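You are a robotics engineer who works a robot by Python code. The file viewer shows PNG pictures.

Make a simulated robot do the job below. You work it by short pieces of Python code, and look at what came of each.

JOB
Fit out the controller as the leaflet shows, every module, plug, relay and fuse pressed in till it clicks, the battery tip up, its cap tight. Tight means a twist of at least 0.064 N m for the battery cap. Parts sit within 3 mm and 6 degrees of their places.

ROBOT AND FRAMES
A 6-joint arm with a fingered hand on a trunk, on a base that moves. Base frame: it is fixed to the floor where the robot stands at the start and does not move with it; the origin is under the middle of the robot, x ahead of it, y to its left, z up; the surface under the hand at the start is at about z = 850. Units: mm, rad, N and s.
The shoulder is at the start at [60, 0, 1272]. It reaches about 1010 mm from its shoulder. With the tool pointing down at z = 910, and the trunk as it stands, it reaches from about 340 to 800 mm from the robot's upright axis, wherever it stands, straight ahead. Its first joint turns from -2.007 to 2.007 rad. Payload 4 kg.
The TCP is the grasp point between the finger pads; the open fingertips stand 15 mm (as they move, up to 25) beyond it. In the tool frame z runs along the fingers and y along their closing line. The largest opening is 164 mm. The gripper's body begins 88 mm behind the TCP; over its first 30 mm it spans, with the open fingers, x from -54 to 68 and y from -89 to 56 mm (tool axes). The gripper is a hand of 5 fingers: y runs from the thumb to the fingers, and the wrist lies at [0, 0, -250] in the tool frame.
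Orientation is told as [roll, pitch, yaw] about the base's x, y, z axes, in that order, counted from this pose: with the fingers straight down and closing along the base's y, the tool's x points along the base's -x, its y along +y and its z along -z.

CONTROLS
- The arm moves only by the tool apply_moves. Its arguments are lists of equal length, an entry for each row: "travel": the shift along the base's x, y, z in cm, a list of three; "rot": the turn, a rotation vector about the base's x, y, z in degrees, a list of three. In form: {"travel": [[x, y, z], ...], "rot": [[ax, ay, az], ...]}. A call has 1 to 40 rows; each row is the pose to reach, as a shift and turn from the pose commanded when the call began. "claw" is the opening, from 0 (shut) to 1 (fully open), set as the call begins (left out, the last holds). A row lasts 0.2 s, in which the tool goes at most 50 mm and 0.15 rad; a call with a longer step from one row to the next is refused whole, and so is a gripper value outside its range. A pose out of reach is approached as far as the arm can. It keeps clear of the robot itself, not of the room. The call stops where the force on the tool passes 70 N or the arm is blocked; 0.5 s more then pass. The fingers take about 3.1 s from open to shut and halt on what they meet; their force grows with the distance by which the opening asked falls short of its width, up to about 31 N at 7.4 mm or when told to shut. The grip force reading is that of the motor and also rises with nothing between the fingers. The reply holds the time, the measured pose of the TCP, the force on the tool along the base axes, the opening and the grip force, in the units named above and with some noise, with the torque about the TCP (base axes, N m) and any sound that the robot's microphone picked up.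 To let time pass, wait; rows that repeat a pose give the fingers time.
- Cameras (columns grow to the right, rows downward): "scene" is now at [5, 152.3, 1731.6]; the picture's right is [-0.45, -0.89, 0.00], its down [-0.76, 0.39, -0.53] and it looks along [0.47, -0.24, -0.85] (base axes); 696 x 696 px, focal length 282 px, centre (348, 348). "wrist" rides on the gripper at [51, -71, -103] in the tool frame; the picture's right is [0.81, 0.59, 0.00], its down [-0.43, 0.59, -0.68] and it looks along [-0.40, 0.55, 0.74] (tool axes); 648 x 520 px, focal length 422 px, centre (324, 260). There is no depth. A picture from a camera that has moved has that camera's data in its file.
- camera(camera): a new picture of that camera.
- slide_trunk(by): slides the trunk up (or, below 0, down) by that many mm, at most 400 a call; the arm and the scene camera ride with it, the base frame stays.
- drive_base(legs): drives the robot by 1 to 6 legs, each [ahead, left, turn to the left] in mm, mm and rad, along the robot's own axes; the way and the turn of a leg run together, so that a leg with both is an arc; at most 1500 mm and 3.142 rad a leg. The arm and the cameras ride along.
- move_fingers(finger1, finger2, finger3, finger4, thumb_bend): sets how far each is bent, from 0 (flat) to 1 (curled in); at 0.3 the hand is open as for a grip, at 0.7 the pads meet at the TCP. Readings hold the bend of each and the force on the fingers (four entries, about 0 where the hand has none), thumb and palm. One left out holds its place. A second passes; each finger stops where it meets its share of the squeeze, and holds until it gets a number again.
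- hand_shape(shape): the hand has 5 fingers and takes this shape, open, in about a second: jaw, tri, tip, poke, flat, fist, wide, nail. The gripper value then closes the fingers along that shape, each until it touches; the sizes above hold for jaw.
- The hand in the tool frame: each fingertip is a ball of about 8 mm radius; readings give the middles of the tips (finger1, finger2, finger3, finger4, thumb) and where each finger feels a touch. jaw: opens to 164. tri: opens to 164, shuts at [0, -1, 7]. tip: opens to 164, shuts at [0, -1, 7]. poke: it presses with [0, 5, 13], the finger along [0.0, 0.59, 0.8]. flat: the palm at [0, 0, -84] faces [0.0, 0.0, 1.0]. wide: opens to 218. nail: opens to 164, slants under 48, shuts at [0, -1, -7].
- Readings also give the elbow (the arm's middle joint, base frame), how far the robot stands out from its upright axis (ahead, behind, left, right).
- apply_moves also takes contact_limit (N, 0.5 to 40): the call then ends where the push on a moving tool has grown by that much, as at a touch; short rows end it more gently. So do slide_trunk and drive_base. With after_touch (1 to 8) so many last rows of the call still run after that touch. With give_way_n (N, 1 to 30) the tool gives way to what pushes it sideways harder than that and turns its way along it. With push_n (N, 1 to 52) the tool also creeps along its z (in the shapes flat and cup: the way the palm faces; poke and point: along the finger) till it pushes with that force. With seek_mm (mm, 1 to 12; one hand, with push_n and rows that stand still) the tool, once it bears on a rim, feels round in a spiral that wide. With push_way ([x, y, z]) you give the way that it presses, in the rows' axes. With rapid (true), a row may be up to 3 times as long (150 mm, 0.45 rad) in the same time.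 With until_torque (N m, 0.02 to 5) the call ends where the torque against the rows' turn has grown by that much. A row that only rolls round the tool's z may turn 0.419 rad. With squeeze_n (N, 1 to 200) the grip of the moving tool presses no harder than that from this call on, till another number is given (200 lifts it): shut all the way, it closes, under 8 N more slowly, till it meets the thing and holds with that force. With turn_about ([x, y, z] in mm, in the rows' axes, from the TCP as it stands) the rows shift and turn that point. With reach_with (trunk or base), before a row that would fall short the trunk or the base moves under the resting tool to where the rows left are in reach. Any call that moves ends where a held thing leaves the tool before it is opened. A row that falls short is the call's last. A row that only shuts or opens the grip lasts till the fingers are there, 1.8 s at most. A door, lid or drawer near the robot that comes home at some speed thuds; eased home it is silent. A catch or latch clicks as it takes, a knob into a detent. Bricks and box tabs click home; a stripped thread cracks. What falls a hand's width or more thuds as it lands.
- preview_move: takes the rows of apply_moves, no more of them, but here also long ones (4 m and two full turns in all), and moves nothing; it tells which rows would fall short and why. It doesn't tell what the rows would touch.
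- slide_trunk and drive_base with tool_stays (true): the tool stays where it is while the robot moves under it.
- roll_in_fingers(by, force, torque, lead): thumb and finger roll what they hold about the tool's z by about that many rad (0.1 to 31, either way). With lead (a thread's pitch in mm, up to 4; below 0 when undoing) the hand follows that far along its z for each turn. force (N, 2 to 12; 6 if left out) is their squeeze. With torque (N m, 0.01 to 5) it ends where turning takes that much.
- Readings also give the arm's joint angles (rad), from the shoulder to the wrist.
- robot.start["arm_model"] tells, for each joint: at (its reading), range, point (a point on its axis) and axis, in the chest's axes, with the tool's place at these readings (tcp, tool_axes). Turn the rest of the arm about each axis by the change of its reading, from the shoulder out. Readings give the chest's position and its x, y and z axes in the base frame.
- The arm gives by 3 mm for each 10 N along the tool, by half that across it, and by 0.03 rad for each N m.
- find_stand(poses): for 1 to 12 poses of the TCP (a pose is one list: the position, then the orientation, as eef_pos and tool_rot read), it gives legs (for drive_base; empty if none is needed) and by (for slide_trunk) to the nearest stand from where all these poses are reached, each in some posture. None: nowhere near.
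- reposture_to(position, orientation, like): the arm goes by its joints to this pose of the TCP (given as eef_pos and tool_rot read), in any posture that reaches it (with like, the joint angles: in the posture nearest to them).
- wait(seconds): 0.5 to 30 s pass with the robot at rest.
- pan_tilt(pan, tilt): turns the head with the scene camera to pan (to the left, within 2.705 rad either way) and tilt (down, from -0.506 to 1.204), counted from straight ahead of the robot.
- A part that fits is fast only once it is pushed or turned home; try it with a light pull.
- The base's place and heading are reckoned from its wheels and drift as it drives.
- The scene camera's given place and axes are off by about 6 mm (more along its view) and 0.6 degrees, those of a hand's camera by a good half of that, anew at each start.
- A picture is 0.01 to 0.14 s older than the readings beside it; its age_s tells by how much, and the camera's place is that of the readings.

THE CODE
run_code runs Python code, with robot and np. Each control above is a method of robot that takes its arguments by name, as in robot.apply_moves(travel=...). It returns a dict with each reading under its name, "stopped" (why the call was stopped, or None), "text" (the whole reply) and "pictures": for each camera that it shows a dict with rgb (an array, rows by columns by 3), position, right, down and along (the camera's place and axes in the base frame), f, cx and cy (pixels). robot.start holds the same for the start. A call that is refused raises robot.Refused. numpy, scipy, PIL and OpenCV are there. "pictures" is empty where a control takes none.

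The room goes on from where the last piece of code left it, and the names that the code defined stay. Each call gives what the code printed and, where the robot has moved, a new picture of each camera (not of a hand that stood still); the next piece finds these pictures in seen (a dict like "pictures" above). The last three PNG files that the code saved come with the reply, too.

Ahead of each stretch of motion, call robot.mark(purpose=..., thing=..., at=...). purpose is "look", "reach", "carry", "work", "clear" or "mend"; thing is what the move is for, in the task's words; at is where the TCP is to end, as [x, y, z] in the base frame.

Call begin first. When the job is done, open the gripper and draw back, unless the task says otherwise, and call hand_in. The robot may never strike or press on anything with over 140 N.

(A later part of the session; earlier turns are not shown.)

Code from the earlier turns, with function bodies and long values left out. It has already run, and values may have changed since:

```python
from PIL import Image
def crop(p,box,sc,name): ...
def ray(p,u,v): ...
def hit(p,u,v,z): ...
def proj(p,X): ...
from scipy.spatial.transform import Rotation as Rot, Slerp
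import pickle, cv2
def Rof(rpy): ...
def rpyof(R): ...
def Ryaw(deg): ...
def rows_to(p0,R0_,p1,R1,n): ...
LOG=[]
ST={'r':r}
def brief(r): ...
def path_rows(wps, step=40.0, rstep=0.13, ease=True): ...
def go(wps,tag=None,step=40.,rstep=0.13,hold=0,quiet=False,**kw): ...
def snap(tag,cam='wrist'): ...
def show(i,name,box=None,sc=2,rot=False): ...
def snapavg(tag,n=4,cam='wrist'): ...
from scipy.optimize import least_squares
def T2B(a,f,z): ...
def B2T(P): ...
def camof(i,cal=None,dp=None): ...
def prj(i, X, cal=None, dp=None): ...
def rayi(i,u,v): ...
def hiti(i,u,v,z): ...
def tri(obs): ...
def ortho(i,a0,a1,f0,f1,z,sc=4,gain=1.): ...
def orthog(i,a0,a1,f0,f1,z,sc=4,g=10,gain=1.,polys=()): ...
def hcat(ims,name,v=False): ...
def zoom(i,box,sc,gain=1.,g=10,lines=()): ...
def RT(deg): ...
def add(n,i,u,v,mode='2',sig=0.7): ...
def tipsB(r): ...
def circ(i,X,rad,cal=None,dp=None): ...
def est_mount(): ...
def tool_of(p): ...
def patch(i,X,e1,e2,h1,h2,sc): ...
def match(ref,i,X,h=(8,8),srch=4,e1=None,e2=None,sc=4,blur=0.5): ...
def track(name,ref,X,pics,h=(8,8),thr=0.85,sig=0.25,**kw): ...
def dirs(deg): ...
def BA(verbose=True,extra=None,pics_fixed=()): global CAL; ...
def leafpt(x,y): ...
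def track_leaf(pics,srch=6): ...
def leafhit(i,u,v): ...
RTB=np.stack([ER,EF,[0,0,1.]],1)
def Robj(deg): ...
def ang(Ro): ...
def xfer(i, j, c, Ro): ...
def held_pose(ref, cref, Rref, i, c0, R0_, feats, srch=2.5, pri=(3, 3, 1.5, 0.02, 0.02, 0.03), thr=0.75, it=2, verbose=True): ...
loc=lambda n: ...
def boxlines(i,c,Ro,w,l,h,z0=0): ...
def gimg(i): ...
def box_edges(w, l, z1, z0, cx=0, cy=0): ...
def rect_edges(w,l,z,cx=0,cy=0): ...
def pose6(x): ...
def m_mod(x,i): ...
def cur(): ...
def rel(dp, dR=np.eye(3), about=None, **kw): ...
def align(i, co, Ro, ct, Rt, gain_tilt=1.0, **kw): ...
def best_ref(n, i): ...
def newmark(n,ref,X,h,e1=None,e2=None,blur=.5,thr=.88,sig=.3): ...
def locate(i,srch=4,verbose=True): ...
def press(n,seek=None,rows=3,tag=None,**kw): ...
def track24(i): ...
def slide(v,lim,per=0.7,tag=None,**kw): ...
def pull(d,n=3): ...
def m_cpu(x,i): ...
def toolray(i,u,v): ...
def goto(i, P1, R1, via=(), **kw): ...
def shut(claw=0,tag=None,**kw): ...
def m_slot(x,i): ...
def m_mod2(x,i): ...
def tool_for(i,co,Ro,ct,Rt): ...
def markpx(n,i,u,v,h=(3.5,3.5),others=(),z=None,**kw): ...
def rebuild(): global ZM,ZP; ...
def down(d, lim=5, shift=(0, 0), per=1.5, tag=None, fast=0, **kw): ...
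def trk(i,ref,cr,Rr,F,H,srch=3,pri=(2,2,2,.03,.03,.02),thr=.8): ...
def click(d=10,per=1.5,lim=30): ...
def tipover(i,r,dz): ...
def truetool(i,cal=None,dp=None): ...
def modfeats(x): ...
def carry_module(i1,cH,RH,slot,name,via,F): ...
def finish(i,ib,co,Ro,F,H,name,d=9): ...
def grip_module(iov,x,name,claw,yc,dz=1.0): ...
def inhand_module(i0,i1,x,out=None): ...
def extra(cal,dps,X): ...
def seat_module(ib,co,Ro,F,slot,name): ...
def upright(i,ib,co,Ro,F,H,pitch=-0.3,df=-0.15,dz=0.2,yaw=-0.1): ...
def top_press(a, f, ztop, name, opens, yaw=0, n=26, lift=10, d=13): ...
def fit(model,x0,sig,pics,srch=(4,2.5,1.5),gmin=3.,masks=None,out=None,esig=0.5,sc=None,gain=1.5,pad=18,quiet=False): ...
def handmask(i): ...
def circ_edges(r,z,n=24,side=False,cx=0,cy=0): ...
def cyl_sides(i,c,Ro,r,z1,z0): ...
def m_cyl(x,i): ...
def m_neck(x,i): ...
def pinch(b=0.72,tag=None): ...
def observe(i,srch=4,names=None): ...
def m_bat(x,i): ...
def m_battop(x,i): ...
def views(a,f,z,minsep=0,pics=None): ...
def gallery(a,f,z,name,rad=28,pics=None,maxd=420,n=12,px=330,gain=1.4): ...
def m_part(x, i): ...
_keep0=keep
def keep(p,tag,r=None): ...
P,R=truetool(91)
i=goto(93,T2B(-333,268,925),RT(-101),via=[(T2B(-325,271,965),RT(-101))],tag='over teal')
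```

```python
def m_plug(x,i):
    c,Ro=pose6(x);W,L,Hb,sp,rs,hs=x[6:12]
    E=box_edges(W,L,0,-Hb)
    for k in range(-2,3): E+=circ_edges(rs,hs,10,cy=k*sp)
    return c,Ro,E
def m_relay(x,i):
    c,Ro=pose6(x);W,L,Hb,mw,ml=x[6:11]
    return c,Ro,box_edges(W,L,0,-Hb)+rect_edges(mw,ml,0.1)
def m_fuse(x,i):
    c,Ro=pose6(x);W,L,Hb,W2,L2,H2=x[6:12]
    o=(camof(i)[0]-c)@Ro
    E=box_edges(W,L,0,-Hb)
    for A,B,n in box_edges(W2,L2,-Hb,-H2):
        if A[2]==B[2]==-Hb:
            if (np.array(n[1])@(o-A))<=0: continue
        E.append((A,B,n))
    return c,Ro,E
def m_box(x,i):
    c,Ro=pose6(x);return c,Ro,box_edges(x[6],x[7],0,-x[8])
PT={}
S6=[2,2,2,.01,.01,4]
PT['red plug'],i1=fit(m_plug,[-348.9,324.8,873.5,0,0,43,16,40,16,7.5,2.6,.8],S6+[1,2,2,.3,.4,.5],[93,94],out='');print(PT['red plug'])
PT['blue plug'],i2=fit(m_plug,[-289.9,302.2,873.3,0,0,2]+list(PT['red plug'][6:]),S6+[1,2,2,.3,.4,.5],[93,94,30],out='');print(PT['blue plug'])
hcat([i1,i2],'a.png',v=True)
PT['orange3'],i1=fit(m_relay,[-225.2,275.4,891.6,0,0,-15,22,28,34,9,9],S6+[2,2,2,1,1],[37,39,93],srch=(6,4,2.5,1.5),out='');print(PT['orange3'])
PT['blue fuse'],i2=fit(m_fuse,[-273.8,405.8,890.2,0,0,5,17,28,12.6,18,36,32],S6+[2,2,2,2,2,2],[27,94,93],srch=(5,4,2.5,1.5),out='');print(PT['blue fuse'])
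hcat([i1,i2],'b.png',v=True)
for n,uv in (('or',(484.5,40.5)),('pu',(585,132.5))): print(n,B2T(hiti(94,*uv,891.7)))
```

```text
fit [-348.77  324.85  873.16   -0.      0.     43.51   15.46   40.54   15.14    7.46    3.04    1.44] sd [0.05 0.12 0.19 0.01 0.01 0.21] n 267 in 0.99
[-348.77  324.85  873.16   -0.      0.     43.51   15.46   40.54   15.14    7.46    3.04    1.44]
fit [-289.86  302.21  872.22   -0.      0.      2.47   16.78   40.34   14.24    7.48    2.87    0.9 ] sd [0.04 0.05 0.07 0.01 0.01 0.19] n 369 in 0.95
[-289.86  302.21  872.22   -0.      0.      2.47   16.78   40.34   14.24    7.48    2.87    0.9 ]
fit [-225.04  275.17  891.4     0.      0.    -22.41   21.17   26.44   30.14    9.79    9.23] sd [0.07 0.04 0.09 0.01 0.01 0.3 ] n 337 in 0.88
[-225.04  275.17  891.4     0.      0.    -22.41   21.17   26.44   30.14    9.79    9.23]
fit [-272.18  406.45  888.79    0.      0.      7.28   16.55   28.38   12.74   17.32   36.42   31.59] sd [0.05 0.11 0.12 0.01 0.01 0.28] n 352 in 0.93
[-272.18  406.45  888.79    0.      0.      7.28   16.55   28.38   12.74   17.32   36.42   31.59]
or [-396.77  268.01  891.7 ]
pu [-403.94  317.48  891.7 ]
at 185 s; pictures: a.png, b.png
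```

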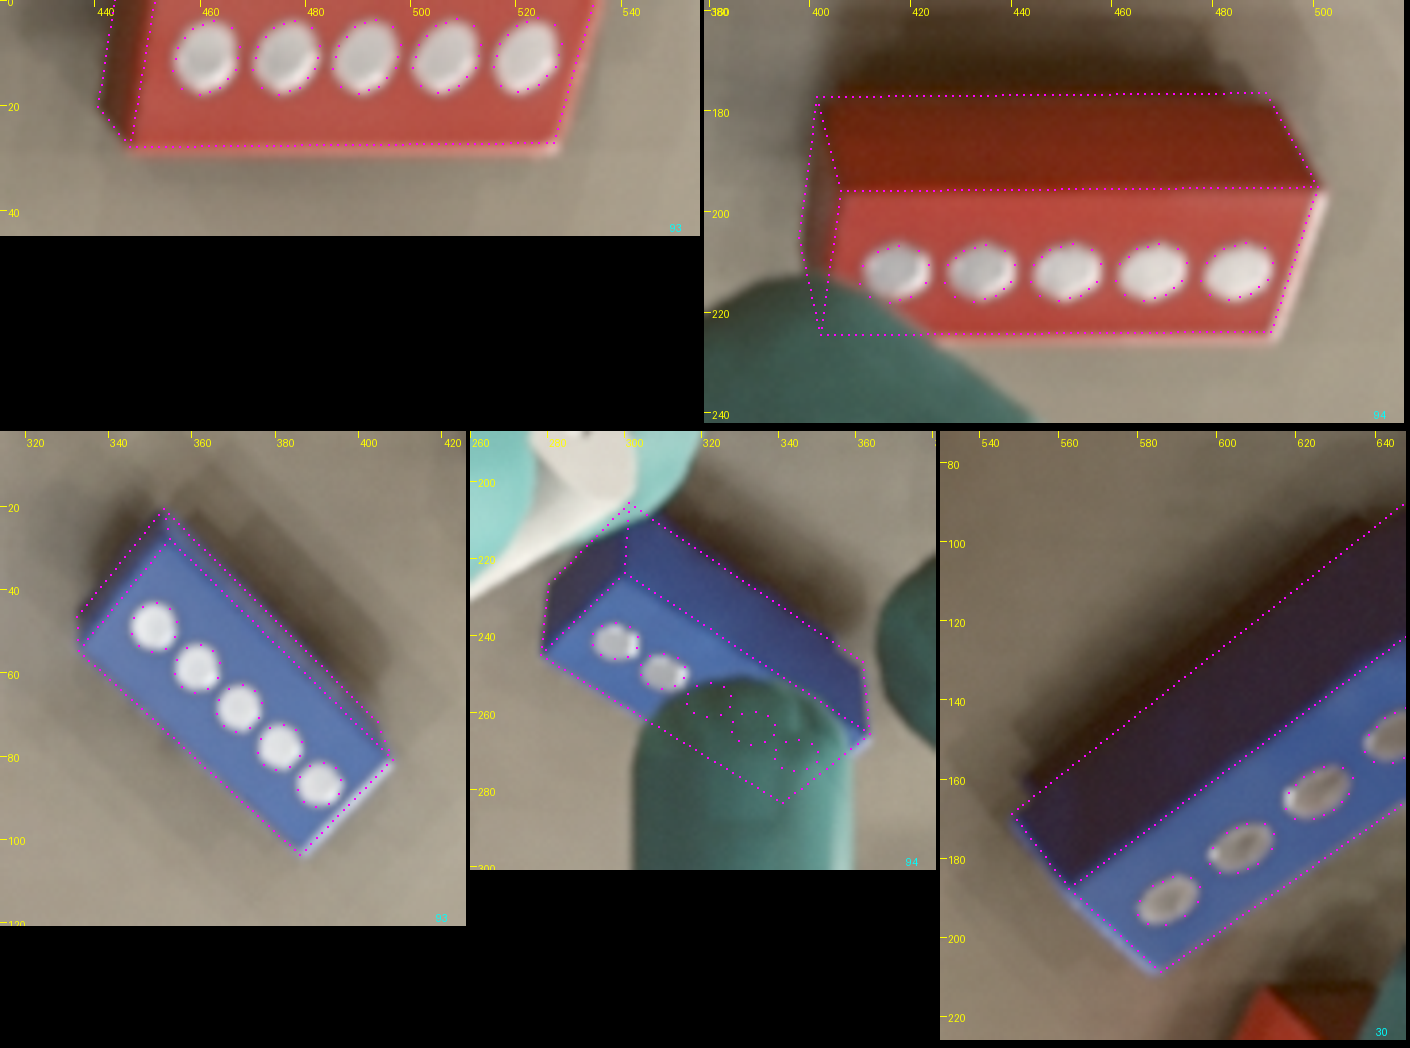

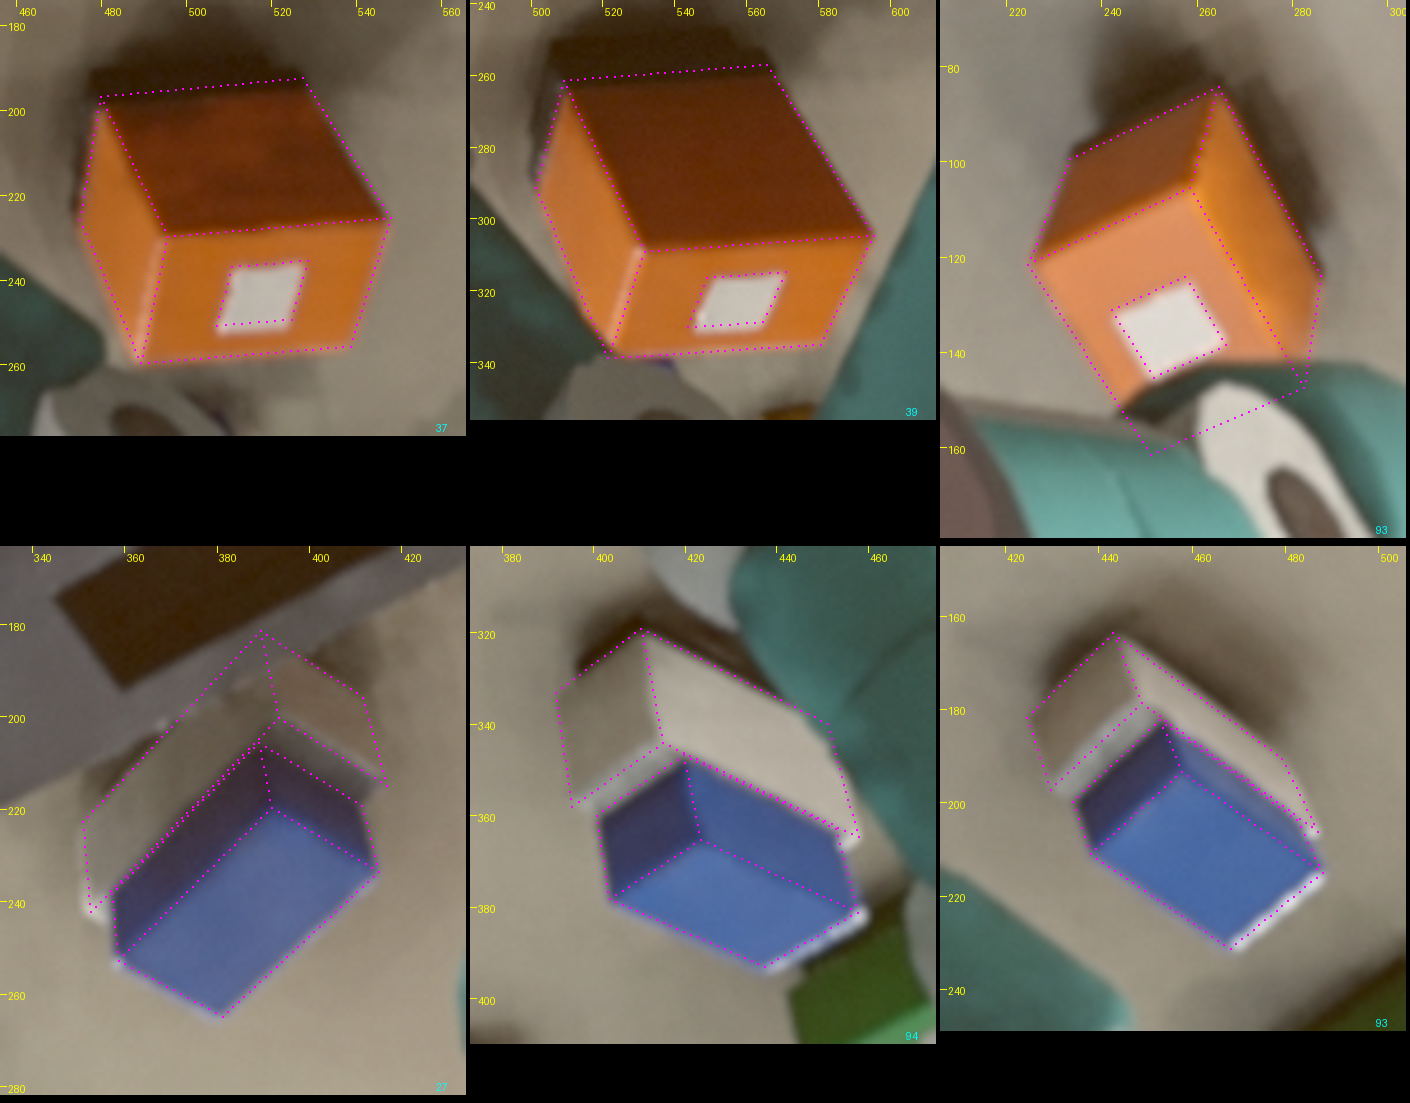

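```python
PT['orange1'],i1=fit(m_relay,[-396.8,268,891.4,0,0,80,21.4,26.5,30,9.4,9.4],[2,2,.4,.01,.01,8,.3,.3,1,.3,.3],[94],srch=(12,8,4,2.5,1.5),out='');print(PT['orange1'])
PT['purple1'],i2=fit(m_relay,[-403.9,317.5,891.4,0,0,80,21.4,26.5,30,9.4,9.4],[2,2,.4,.01,.01,8,.3,.3,1,.3,.3],[94],srch=(12,8,4,2.5,1.5),out='');print(PT['purple1'])
LOG[94]['nomask']=True
MK={94:[(240,135,322,240)],37:[(500,315,540,350)]}
PT['teal'],i3=fit(m_box,[-333,266.6,873.5,0,0,79,12.6,21.5,16.5],[2,2,2,.01,.01,4,1,1,1],[94,37],masks=MK,out='');print(PT['teal'])
LOG[94]['nomask']=False
hcat([hcat([i1.resize((i1.width*2//3,i1.height*2//3)),i2.resize((i2.width*2//3,i2.height*2//3))],None),i3],'a.png',v=True)
def hand_spheres(r,idle=0.):
    S=[]
    for az,k,z0 in((-90,33,5.3),(54,30,7.2),(126,30,7.2)):
        u=np.array([np.cos(np.radians(az)),np.sin(np.radians(az)),0]);Z=np.array([0,0,1.])
        ch=[(r,z0,8.5),(r+8.5,z0-8.5,9),(r+17,-12,9.5),(r+k,-39,10.5),(r+k,-60,11)]
        for (r0,za,ra),(r1,zb,rb) in zip(ch[:-1],ch[1:]):
            for t in np.linspace(0,1,5): S.append([*(u*(r0+(r1-r0)*t)+Z*(za+(zb-za)*t)),ra+(rb-ra)*t,az])
    for s in(-1,1):
        tip=np.array([s*112,-36,-11])*(1-idle)+np.array([s*88,-29,5.5])*idle;kn=np.array([s*88,-29,-45])*(1-idle)+np.array([s*84,-27,-40])*idle
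        for t in np.linspace(0,1,6): S.append([*(tip+(kn-tip)*t),9,90+s*100])
    return np.array(S)
def obstacles(skip=()):
    O={}
    for n,x in PT.items():
        if n in skip: continue
        W,L=(x[9],x[10]) if 'fuse' in n else (x[6],x[7])
        O[n]=(x[0],x[1],x[2]+(1 if 'plug' in n else 0),x[5],W,L)
    for n,a,w in(('24V',-8.6,44.7),('CPU',63,55),('IN',130.7,31.2),('OUT',187.5,35.1),('010',248.3,39.2)): O[n]=(a,422.5,927.2,0,w,87.2)
    O['plate']=(118.6,381.7,871.9,0,334.4,197.8);O['table']=(0,480,850.5,0,2000,520)
    O.update({k:v for k,v in XO.items() if k not in skip})
    return O
XO={'neck':(75.2,427.6,933.9,0,19.5,None),'battery':(75.2,427.6,940.5,0,14,None)}
def clear(P,R,r,idle=0.,skip=(),n=5):
    S=hand_spheres(r,idle);X=B2T(P+S[:,:3]@R.T);res=[]
    for name,(a,f,z,yaw,W,L) in obstacles(skip).items():
        c,s=np.cos(np.radians(yaw)),np.sin(np.radians(yaw));d=X[:,:2]-[a,f];lx=d@[c,s];ly=d@[-s,c]
        dh=np.hypot(np.maximum(abs(lx)-W/2,0),np.maximum(abs(ly)-L/2,0)) if L else np.maximum(np.hypot(lx,ly)-W/2,0)
        D=np.hypot(dh,np.maximum(X[:,2]-z,0))-S[:,3];k=D.argmin();res.append((round(float(D[k]),1),name,int(S[k,4])))
    return sorted(res)[:n]
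x=PT['teal'];R=RT(x[5]-180);P=T2B(x[0],x[1],x[2]-5.5+6.3)+R[:,1]*1.5
print(B2T(P));print(clear(P,R,20.3));print(clear(P,R,14,1))
P=T2B(74.6,395.1,927.2+16.5-5.5+6.3)+RT(-90)[:,1]*1.5;print(clear(P,RT(-90),14),clear(P,RT(-90),19))
```

```text
fit [-396.7   268.66  891.5    -0.      0.     89.2    20.77   27.18   31.89    9.82    8.46] sd [0.05 0.17 0.38 0.01 0.01 0.3 ] n 129 in 0.88
[-396.7   268.66  891.5    -0.      0.     89.2    20.77   27.18   31.89    9.82    8.46]
fit [-403.77  316.37  891.38   -0.     -0.     85.07   20.81   27.24   27.98    9.44    9.19] sd [0.05 0.3  0.37 0.01 0.01 0.22] n 168 in 0.98
[-403.77  316.37  891.38   -0.     -0.     85.07   20.81   27.24   27.98    9.44    9.19]
fit [-332.2   266.55  874.5     0.     -0.     79.69   12.9    22.3    16.73] sd [0.2  0.1  0.2  0.01 0.01 0.69] n 81 in 0.91
[-332.2   266.55  874.5     0.     -0.     79.69   12.9    22.3    16.73]
[-331.93  268.03  875.3 ]
[(2.3, 'red plug', 54), (3.0, 'teal', 54), (4.2, 'blue plug', 126), (9.1, 'table', 54), (19.1, 'orange1', 190)]
[(-2.4, 'teal', -90), (2.9, 'orange1', 190), (6.0, 'red plug', 54), (8.1, 'blue plug', 126), (9.1, 'table', 54)]
[(1.6, 'CPU', 54), (3.0, 'battery', 126), (3.0, 'neck', 126), (24.0, 'IN', 126), (24.7, 'OUT', -10)] [(1.2, 'neck', 126), (1.6, 'CPU', 54), (2.2, 'battery', 126), (21.6, 'IN', 126), (24.7, 'OUT', -10)]
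at 185 s; pictures: a.png
```

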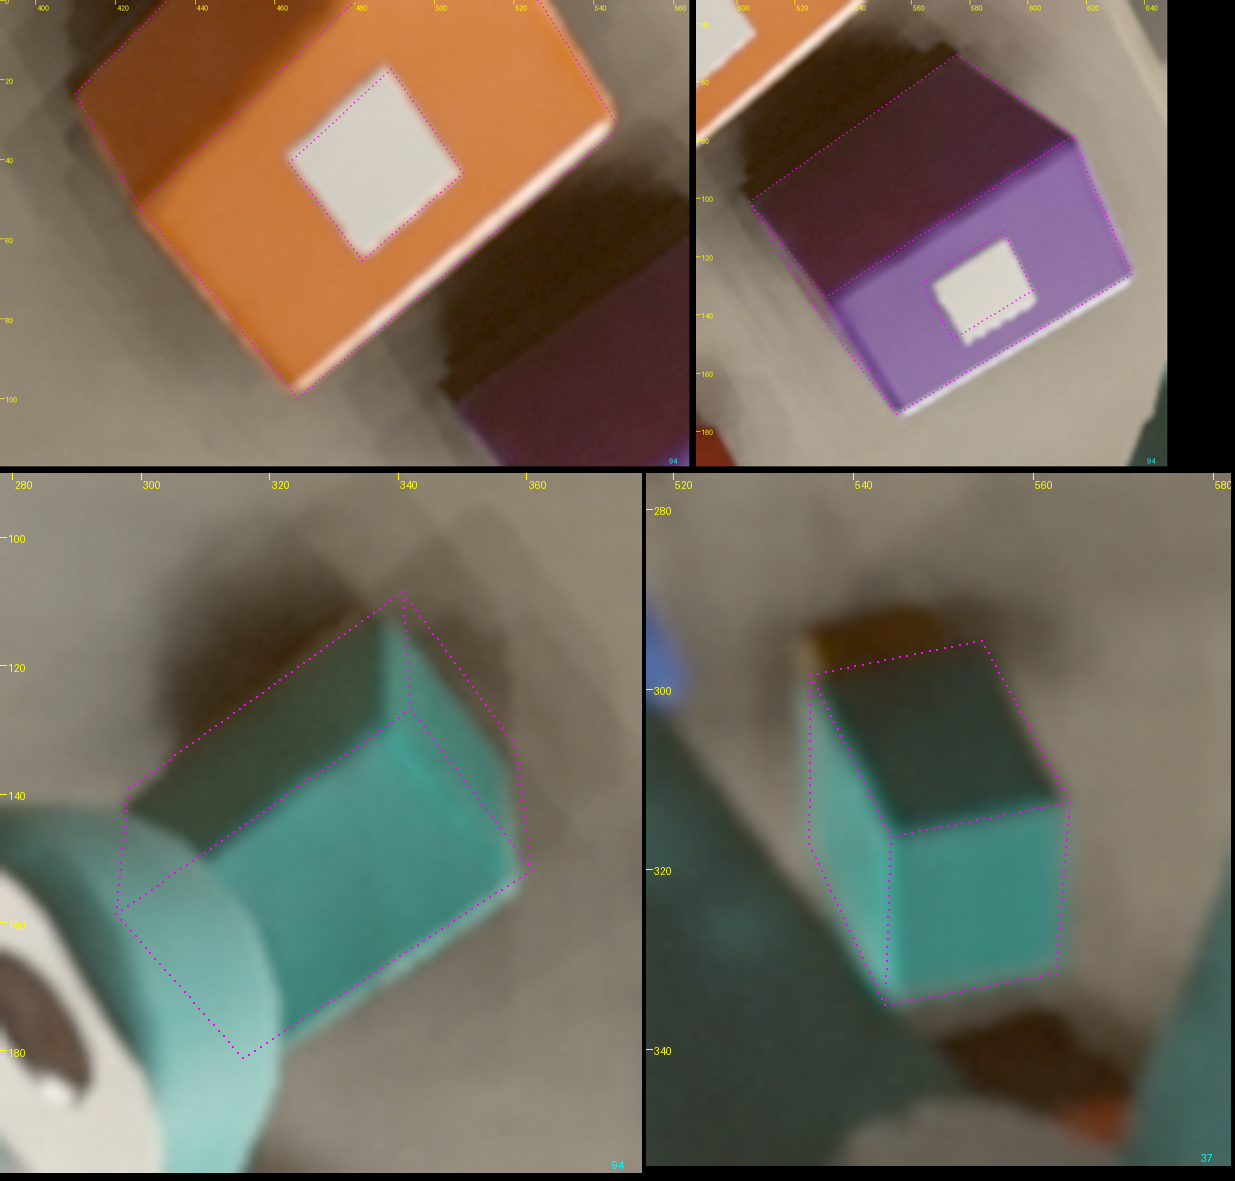

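```python
x=PT['teal'];x[:2]=[-332.0,266.8];Rg=RT(x[5]-180);Pg=T2B(x[0],x[1],875.7)+Rg[:,1]*1.3
i=goto(94,Pg+[0,0,17],Rg,tag='teal near',step=20);locate(i)
LOG[i]['nomask']=True
def fingermask(i,pad=3):
    # projected spheres of the three pinching fingers
    m=np.zeros((520,648),np.uint8);P,R=truetool(i);T=LOG[i]['tips'];o=camof(i)[0]
    for k,kn in((4,33),(1,30),(2,30)):
        t=T[k];u=np.array([t[0],t[1],0.]);az={4:-90,1:54,2:126}[k];u=np.array([np.cos(np.radians(az)),np.sin(np.radians(az)),0])
        ch=[(t,8.8),(t+u*8.5-[0,0,8.5],9.5),(t+u*17-[0,0,18],10),(t+u*kn-[0,0,45],11)]
        for (A,ra),(B,rb) in zip(ch[:-1],ch[1:]):
            for s in np.linspace(0,1,6):
                X=P+R@(A+(B-A)*s);q=prj(i,X);d=(X-o)@camof(i)[1][:,2]
                cv2.circle(m,(int(q[0]),int(q[1])),int((ra+(rb-ra)*s)*422/d+pad),1,-1)
    return m>0
_handmask0=handmask
def handmask(i):
    if LOG[i].get('geomask'): return fingermask(i)
    return _handmask0(i)
LOG[i]['geomask']=True
xx=fit(m_box,PT['teal'],[2,2,.5,.01,.01,3,.5,.7,.7],[i],out='a.png');print(xx,B2T(truetool(i)[0]))
a=LOG[i]['rgb'].copy();a[fingermask(i)]//=2;Image.fromarray(a).resize((1296,1040)).save('b.png')
```

```text
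t: 185.7 | eef_pos: [360.9, 225.9, 891.7] | tool_rot: [-0.001, -0.002, -2.084] | contact_force: [0.0, -0.2, -0.7] | ft_torque: [0.01, -0.03, -0.02] | grip_width: 24.5 | grasp_force: 0.0 | bend: [0.0, 0.64, 0.64, 0.0, 0.64] | finger forces: [0.0, 0.0, 0.1, 0.0, 0.0, 0.0] | fingertips: [[113.3, -36.7, -11.2], [12.0, 15.4, 7.1], [-11.6, 16.2, 7.4], [-111.0, -36.9, -10.5], [-0.2, -20.3, 5.1]] | joints allow a turn about the tool's z of: [1.745, -4.014]
pic 95 teal near
located 95 no marks
fit [-331.29  265.3   874.47    0.     -0.     81.31   12.52   22.77   16.67] sd [0.26 0.26 0.48 0.01 0.01 0.62] n 59 in 0.88
[-331.29  265.3   874.47    0.     -0.     81.31   12.52   22.77   16.67] [-331.43  265.91  891.85]
at 186 s; pictures: scene, wrist, a.png, b.png
```

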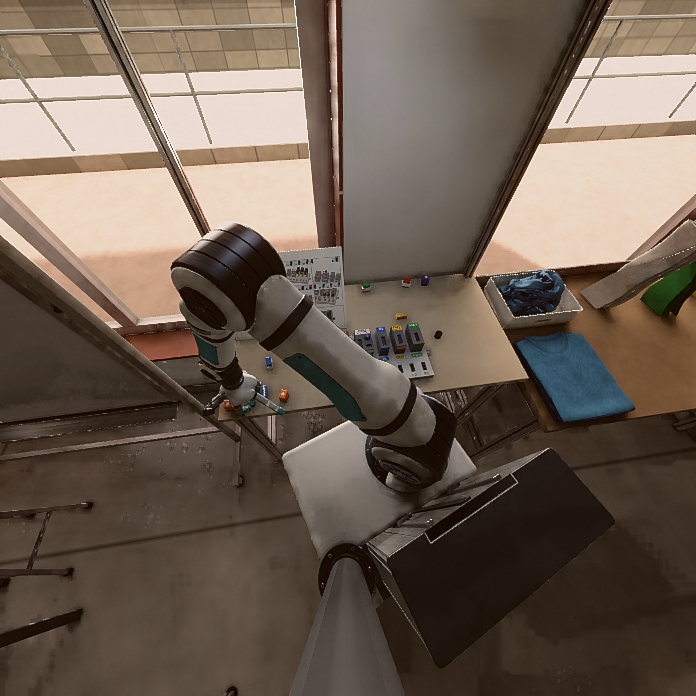

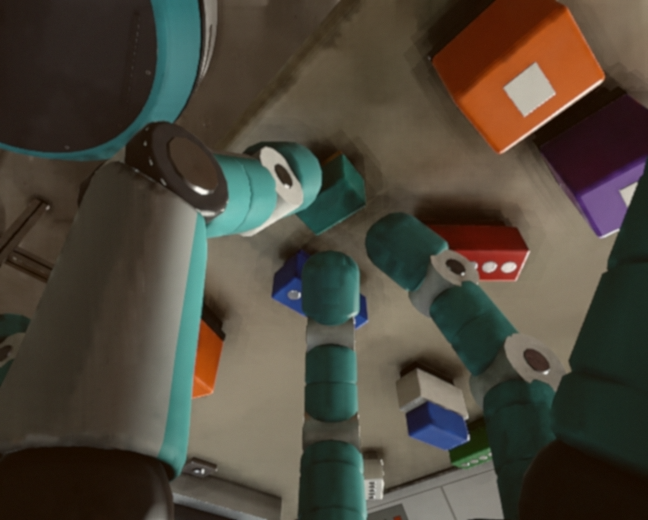

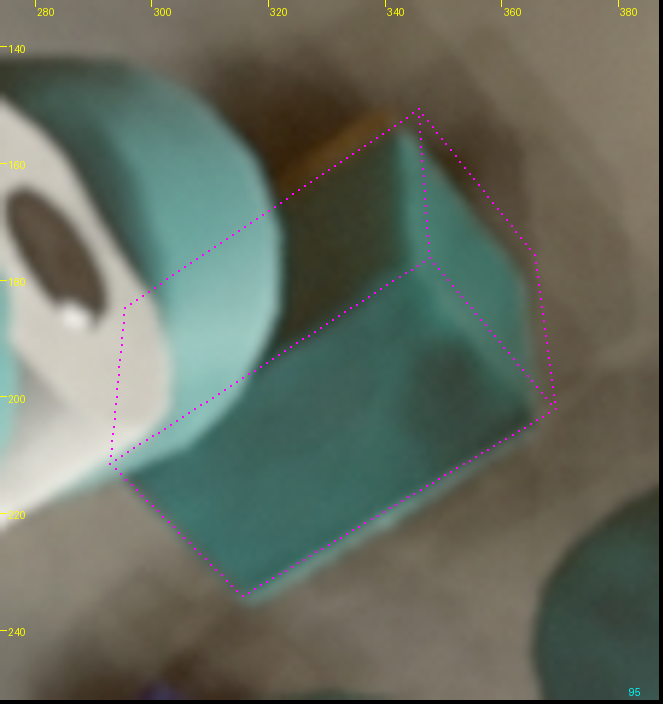

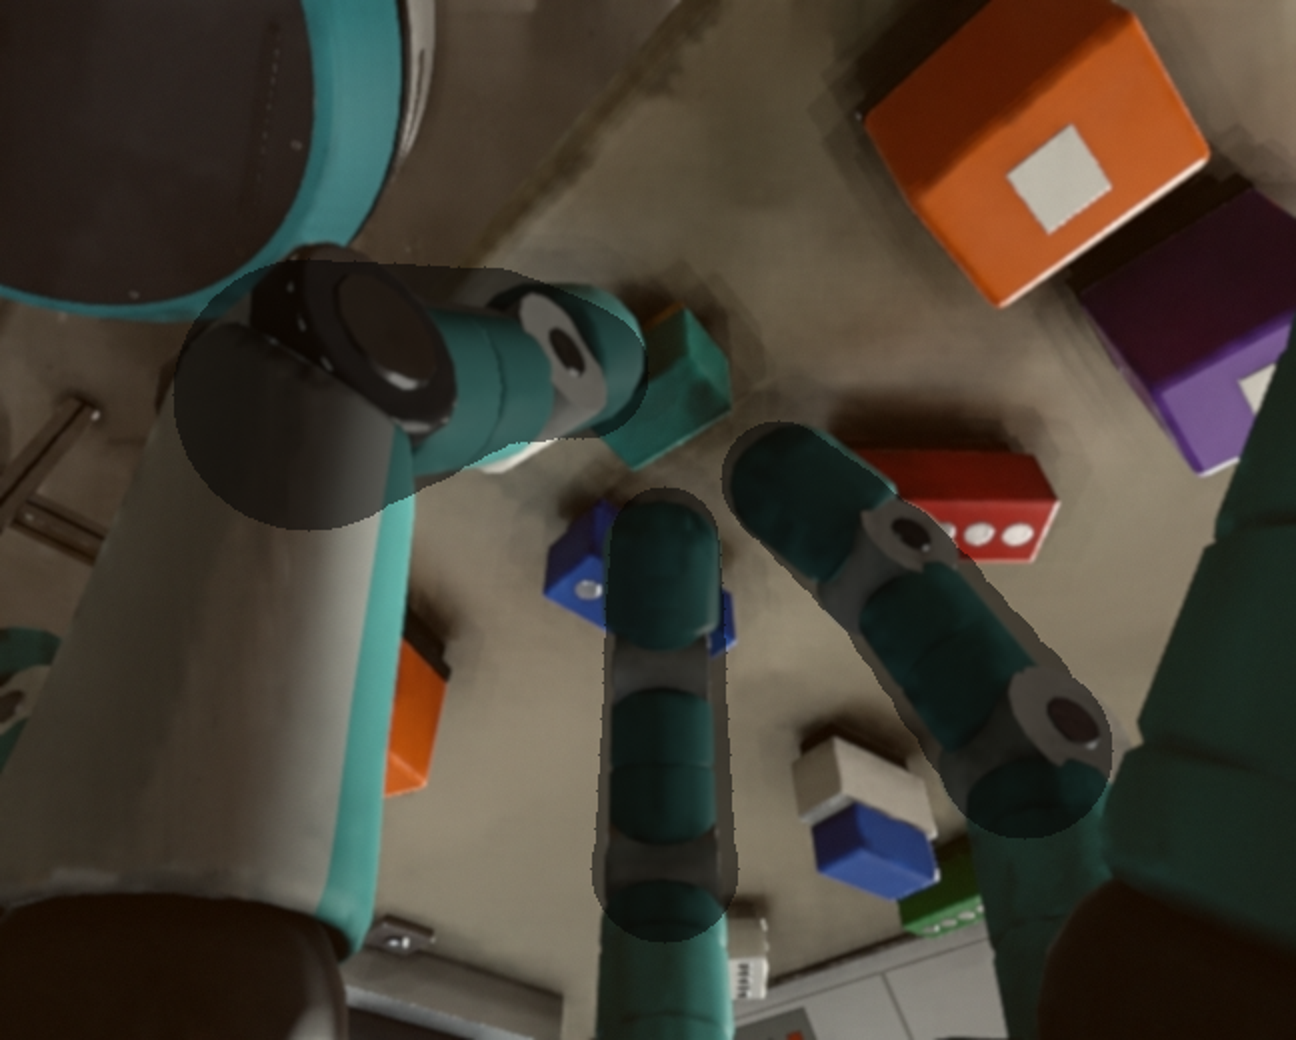

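```python
def pfit(x0,sig,obs,pt):
    # obs: (picture, (sx,sy,sz), u, v); pt(x,s) gives the local point
    x0=np.array(x0,float);sig=np.array(sig,float)
    def f(y):
        x=x0+y*sig;c,Ro=pose6(x)
        return np.concatenate([(prj(i,c+Ro@pt(x,s))-[u,v])/.7 for i,s,u,v in obs]+[y])
    so=least_squares(f,np.zeros(len(x0)));print('pfit res',np.round(so.fun[:2*len(obs)]*.7,1));return x0+so.x*sig
bx=lambda x,s:np.array([s[0]*x[6]/2,s[1]*x[7]/2,-s[2]*x[8]])
xx=pfit([-331,265.5,874.2,0,0,80,12.8,21.3,16.6],[2,2,.4,.01,.01,3,.5,.7,.7],[(95,(-1,1,0),343,178),(95,(1,1,0),365.5,204),(95,(1,-1,0),316,235.5),(95,(-1,-1,0),293,212),(95,(-1,1,1),341.5,152),(95,(1,1,1),364,180)],bx);print(xx)
fit(m_box,xx,[.01]*9,[95],srch=(1.5,),out='a.png');XT=xx.copy()
```

```text
pfit res [ 0.1 -0.1  0.8  0.6  0.5 -0.3 -0.7 -0.3  0.2  1.1 -0.9 -1.2]
[-330.39  265.39  874.23    0.     -0.     82.11   13.14   21.53   16.23]
fit [-330.39  265.39  874.23    0.     -0.     82.11   13.14   21.53   16.23] sd [0.01 0.01 0.01 0.01 0.01 0.01] n 79 in 0.82
at 186 s; pictures: a.png
```

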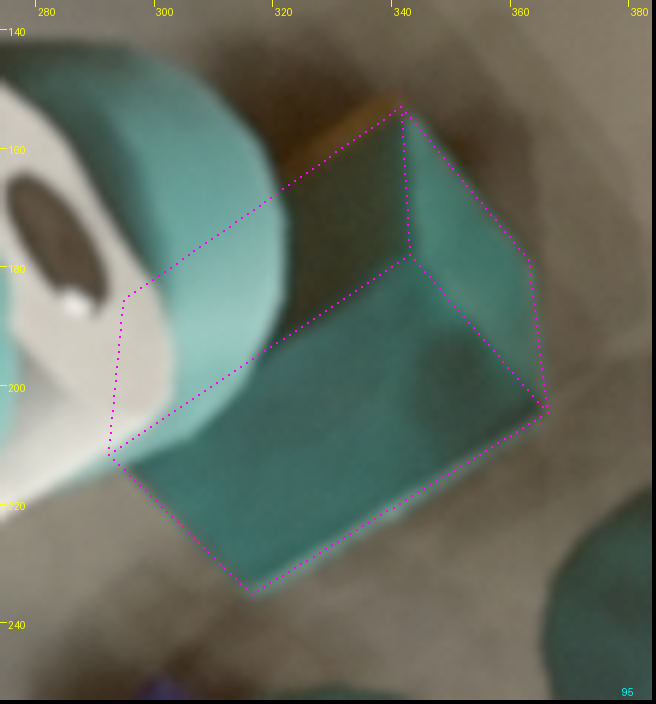

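```python
Rg=RT(81-180);Pg=T2B(XT[0],XT[1],876.4)+Rg[:,1]*1.2
i=goto(95,Pg,Rg,tag='teal down',step=4,contact_limit=3)
if not ST['r']['stopped']:
    i=shut(0,tag='teal held',squeeze_n=15);locate(i);LOG[i]['geomask']=True
    zoom(i,(260,130,420,300),5,gain=1.6).save('a.png')
```

```text
t: 187.3 | eef_pos: [362.0, 223.4, 875.7] | tool_rot: [0.002, 0.001, -2.062] | contact_force: [-0.3, -0.4, 0.2] | ft_torque: [-0.01, 0.01, -0.03] | grip_width: 24.5 | grasp_force: 0.0 | bend: [0.0, 0.64, 0.64, 0.0, 0.64] | finger forces: [0.0, 0.1, 0.0, 0.0, 0.1, 0.0] | fingertips: [[113.3, -36.7, -11.2], [12.0, 15.4, 7.1], [-11.6, 16.2, 7.4], [-111.0, -36.9, -10.5], [-0.2, -20.3, 5.1]] | joints allow a turn about the tool's z of: [1.92, -4.014]
pic 96 teal down
t: 188.4 | eef_pos: [361.8, 223.6, 875.6] | tool_rot: [0.002, 0.001, -2.064] | contact_force: [0.4, 0.3, -1.3] | mean force: [-0.12, 0.18, 0.18] | ft_torque: [0.03, -0.01, 0.0] | grip_width: 13.6 | grasp_force: 15.0 | bend: [0.1, 0.69, 0.69, 0.08, 0.66] | finger forces: [0.0, 6.7, 7.0, 0.0, 10.9, 0.0] | fingertips: [[108.6, -34.9, -8.5], [6.4, 10.4, 6.3], [-6.5, 10.6, 5.5], [-108.7, -36.2, -7.7], [0.1, -13.3, 5.1]] | touch: [-, [5.8, 7.1, 7.0], [-6.8, 6.4, 7.4], -, [0.6, -8.8, 6.1]] | joints allow a turn about the tool's z of: [1.92, -4.014]
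pic 97 teal held
located 97 no marks
at 188 s; pictures: scene, wrist, a.png
```

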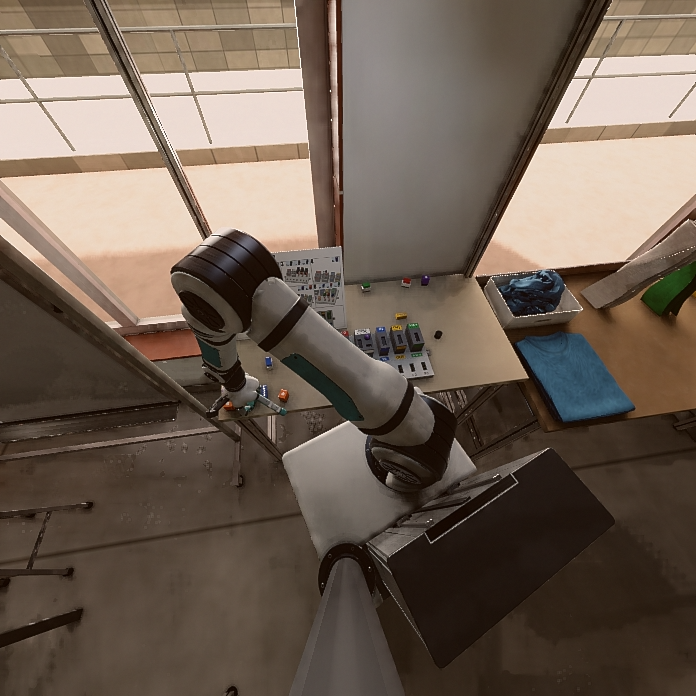

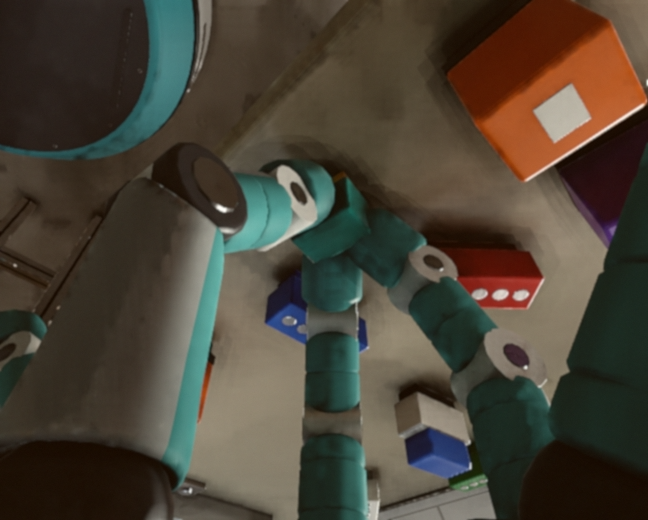

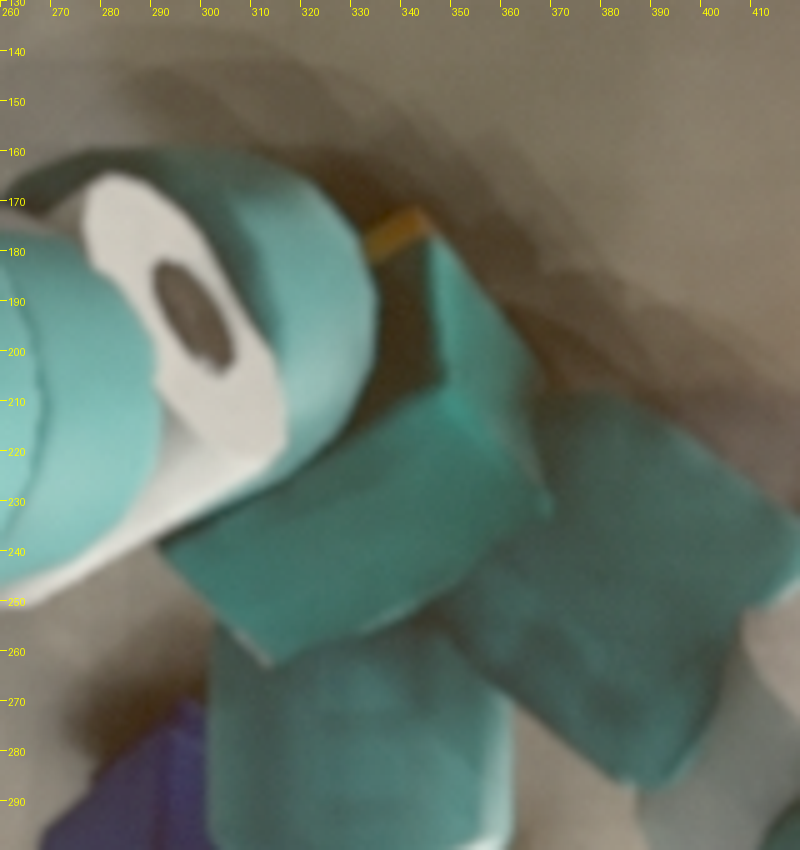

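```python
def bxf(x,s):
    if s[2]==2: return np.array([s[0]*x[9]/2,s[1]*x[10]/2,-x[11]])
    return bx(x,s)
x97=pfit([*XT[:6],13,21.4,16.4,9.8,17.8,23.7],[2,2,1,4,4,3,.3,.3,.4,.3,.3,.4],[(97,(-1,1,0),349,206.5),(97,(1,1,0),370.5,233),(97,(1,-1,0),314,263.5),(97,(-1,-1,0),291,238.5),(97,(-1,1,1),346.3,176),(97,(-1,1,2),343.7,171.3)],bxf);print(x97)
c,Ro=pose6(x97);P,R=truetool(97);print('in tool',(c-P)@R,np.degrees(Rot.from_matrix(R.T@Ro).as_euler('xyz')))
# teal socket from the earlier close pictures
def m_rect(x,i):
    c,Ro=pose6(x);return c,Ro,rect_edges(x[6],x[7],0)
SK={}
SK['teal']=fit(m_rect,[74.6,395.1,927.2,0,0,90,10.4,18.4],[1,1,.3,.01,.01,1,.5,.5],[34,35,91,87,86],gmin=2,out='a.png',gain=2.4);print(SK['teal'])
robot.mark(purpose='carry',thing='teal memory module',at=list(T2B(74.6,396,946)))
Pt,Rt=tool_for(97,c,Ro,T2B(74.6,395.1,927.2+23.7+9),Robj(90))
Rt=RT(-90)
i=goto(97,Pt,Rt,via=[(P+[0,0,30],R),(T2B(-290,285,965),R),(T2B(-60,375,992),RT(-92)),(T2B(60,393,985),Rt)],tag='teal over');locate(i);LOG[i]['geomask']=True
zoom(i,(260,110,420,290),5,gain=2).save('b.png')
```

```text
pfit res [-0.3 -0.5  0.4  0.8  0.4 -0.4 -0.3  0.1  0.1  0.3 -0.3 -0.2]
[-330.85  267.48  874.18   -0.15   -0.41   79.96   12.67   21.47   16.54    9.71   17.85   23.59]
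in tool [-0.43 -0.67  1.85] [179.71   0.28  91.09]
fit [ 75.03 395.86 926.96   0.    -0.    89.95  10.39  18.63] sd [0.05 0.03 0.07 0.01 0.01 0.26] n 185 in 0.98
[ 75.03 395.86 926.96   0.    -0.    89.95  10.39  18.63]
t: 191.7 | eef_pos: [348.6, -202.9, 961.2] | tool_rot: [0.003, 0.0, -1.912] | contact_force: [0.6, -0.5, -0.1] | ft_torque: [-0.04, 0.0, 0.01] | grip_width: 12.7 | grasp_force: 15.1 | bend: [0.27, 0.69, 0.69, 0.17, 0.66] | finger forces: [0.0, 7.9, 7.8, 0.0, 13.3, 0.0] | fingertips: [[88.9, -28.6, 5.2], [6.4, 10.4, 6.3], [-6.5, 10.6, 5.5], [-100.0, -32.1, 0.2], [-0.2, -13.2, 6.8]] | touch: [-, [6.1, 7.0, 6.9], [-6.4, 7.3, 7.1], -, [-0.2, -8.1, 5.9]] | joints allow a turn about the tool's z of: [2.967, -2.967]
pic 98 teal over
located 98 marks 12 plate 12 med 0.56 max 4.46 [ 0.19 -0.54  0.32] [ 0.45  0.25 -0.78]
at 192 s; pictures: scene, wrist, a.png, b.png
```

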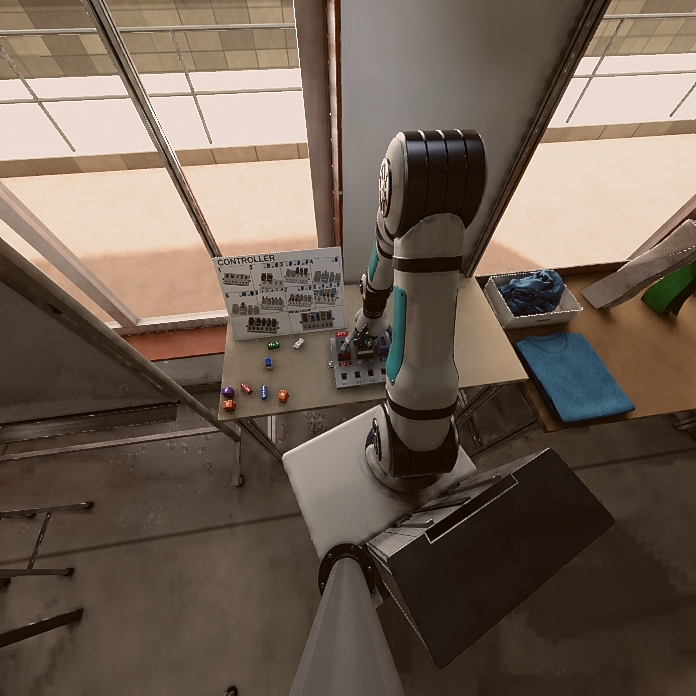

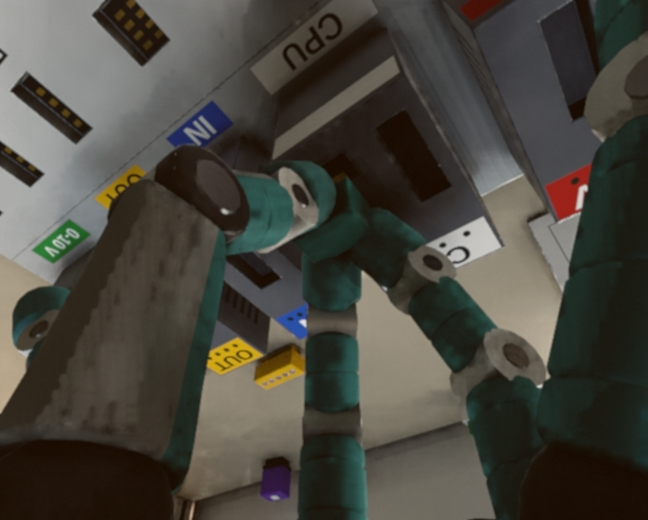

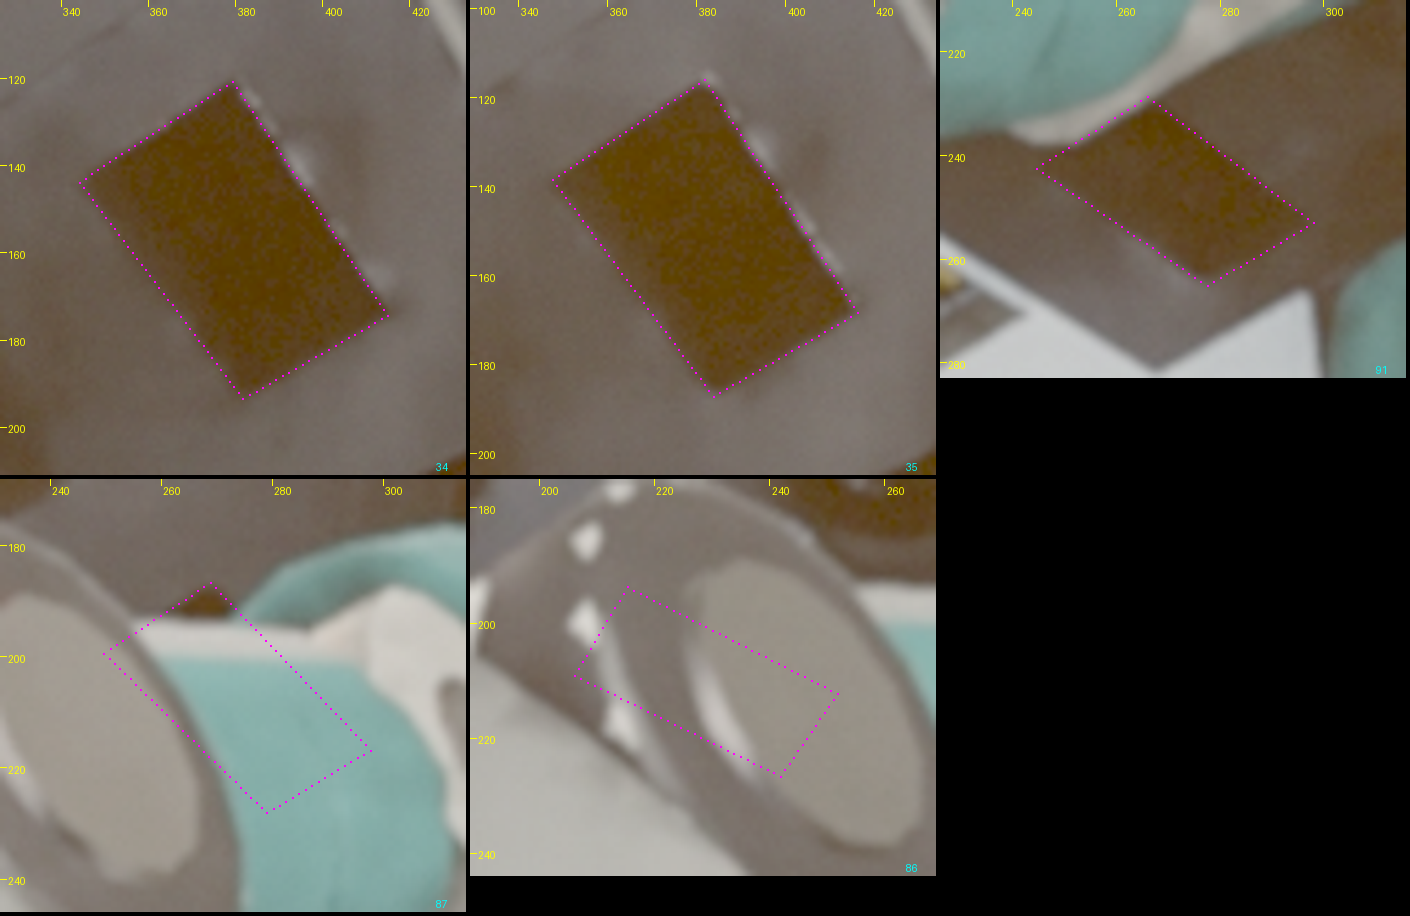

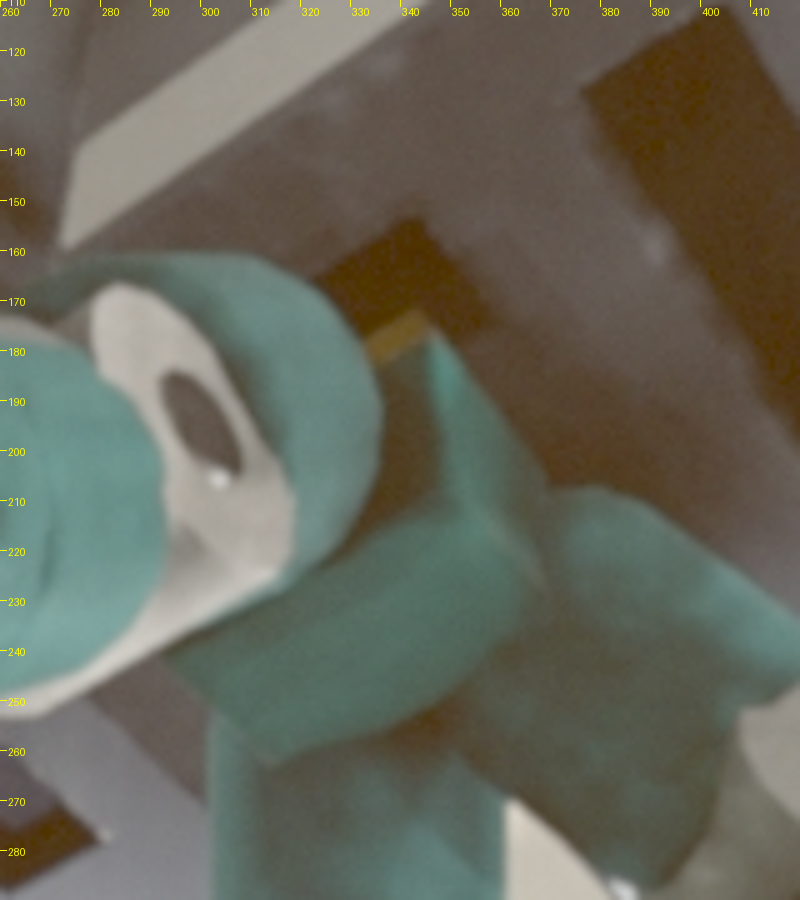

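```python
SK['white']=fit(m_rect,[47.3,407.5,927.1,0,0,0,12.3,36.2],[1,1,.3,.01,.01,1,.5,.5],[34,35,91,90,87,98],gmin=2,gain=2.4);print(SK['white'])
def m_cpusk(x,i):
    # x: shift of the CPU's two sockets
    c,Ro=pose6(x);d=SK['white'][:2]-SK['teal'][:2]
    return c,Ro,rect_edges(SK['teal'][7],SK['teal'][6],0)+rect_edges(SK['white'][6],SK['white'][7],0,d[0],d[1])
xs=fit(m_cpusk,[*SK['teal'][:2],927.05,0,0,0],[1,1,.2,.01,.01,.2],[98],gmin=2,out='a.png',gain=2.4,masks={98:[(328,170,375,240)]})
c,Ro=xfer(97,98,*pose6(x97));print(B2T(c),ang(Ro));ft=c-Ro[:,2]*23.6;print('foot',B2T(ft))
def over(i,c,Ro,E,box,sc=6,gain=2.,extra=()):
    L=[[prj(i,c+Ro@e[0]),prj(i,c+Ro@e[1])] for e in E]+list(extra)
    return hcat([zoom(i,box,sc,gain=gain),zoom(i,box,sc,gain=gain,lines=L)],None)
over(98,c,Ro,box_edges(12.7,21.5,0,-16.5)+rect_edges(9.7,17.85,-23.6),(280,145,385,270)).save('b.png')
```

```text
fit [ 47.09 407.76 926.86   0.    -0.    -0.18  12.57  36.11] sd [0.02 0.04 0.04 0.01 0.01 0.12] n 387 in 0.98
[ 47.09 407.76 926.86   0.    -0.    -0.18  12.57  36.11]
fit [ 74.85 395.52 927.11   0.     0.    -0.08] sd [0.06 0.13 0.18 0.01 0.01 0.14] n 83 in 0.95
[ 75.62 396.01 960.28] [-0.26 -0.47 88.69]
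foot [ 75.74 396.21 936.69]
at 192 s; pictures: a.png, b.png
```

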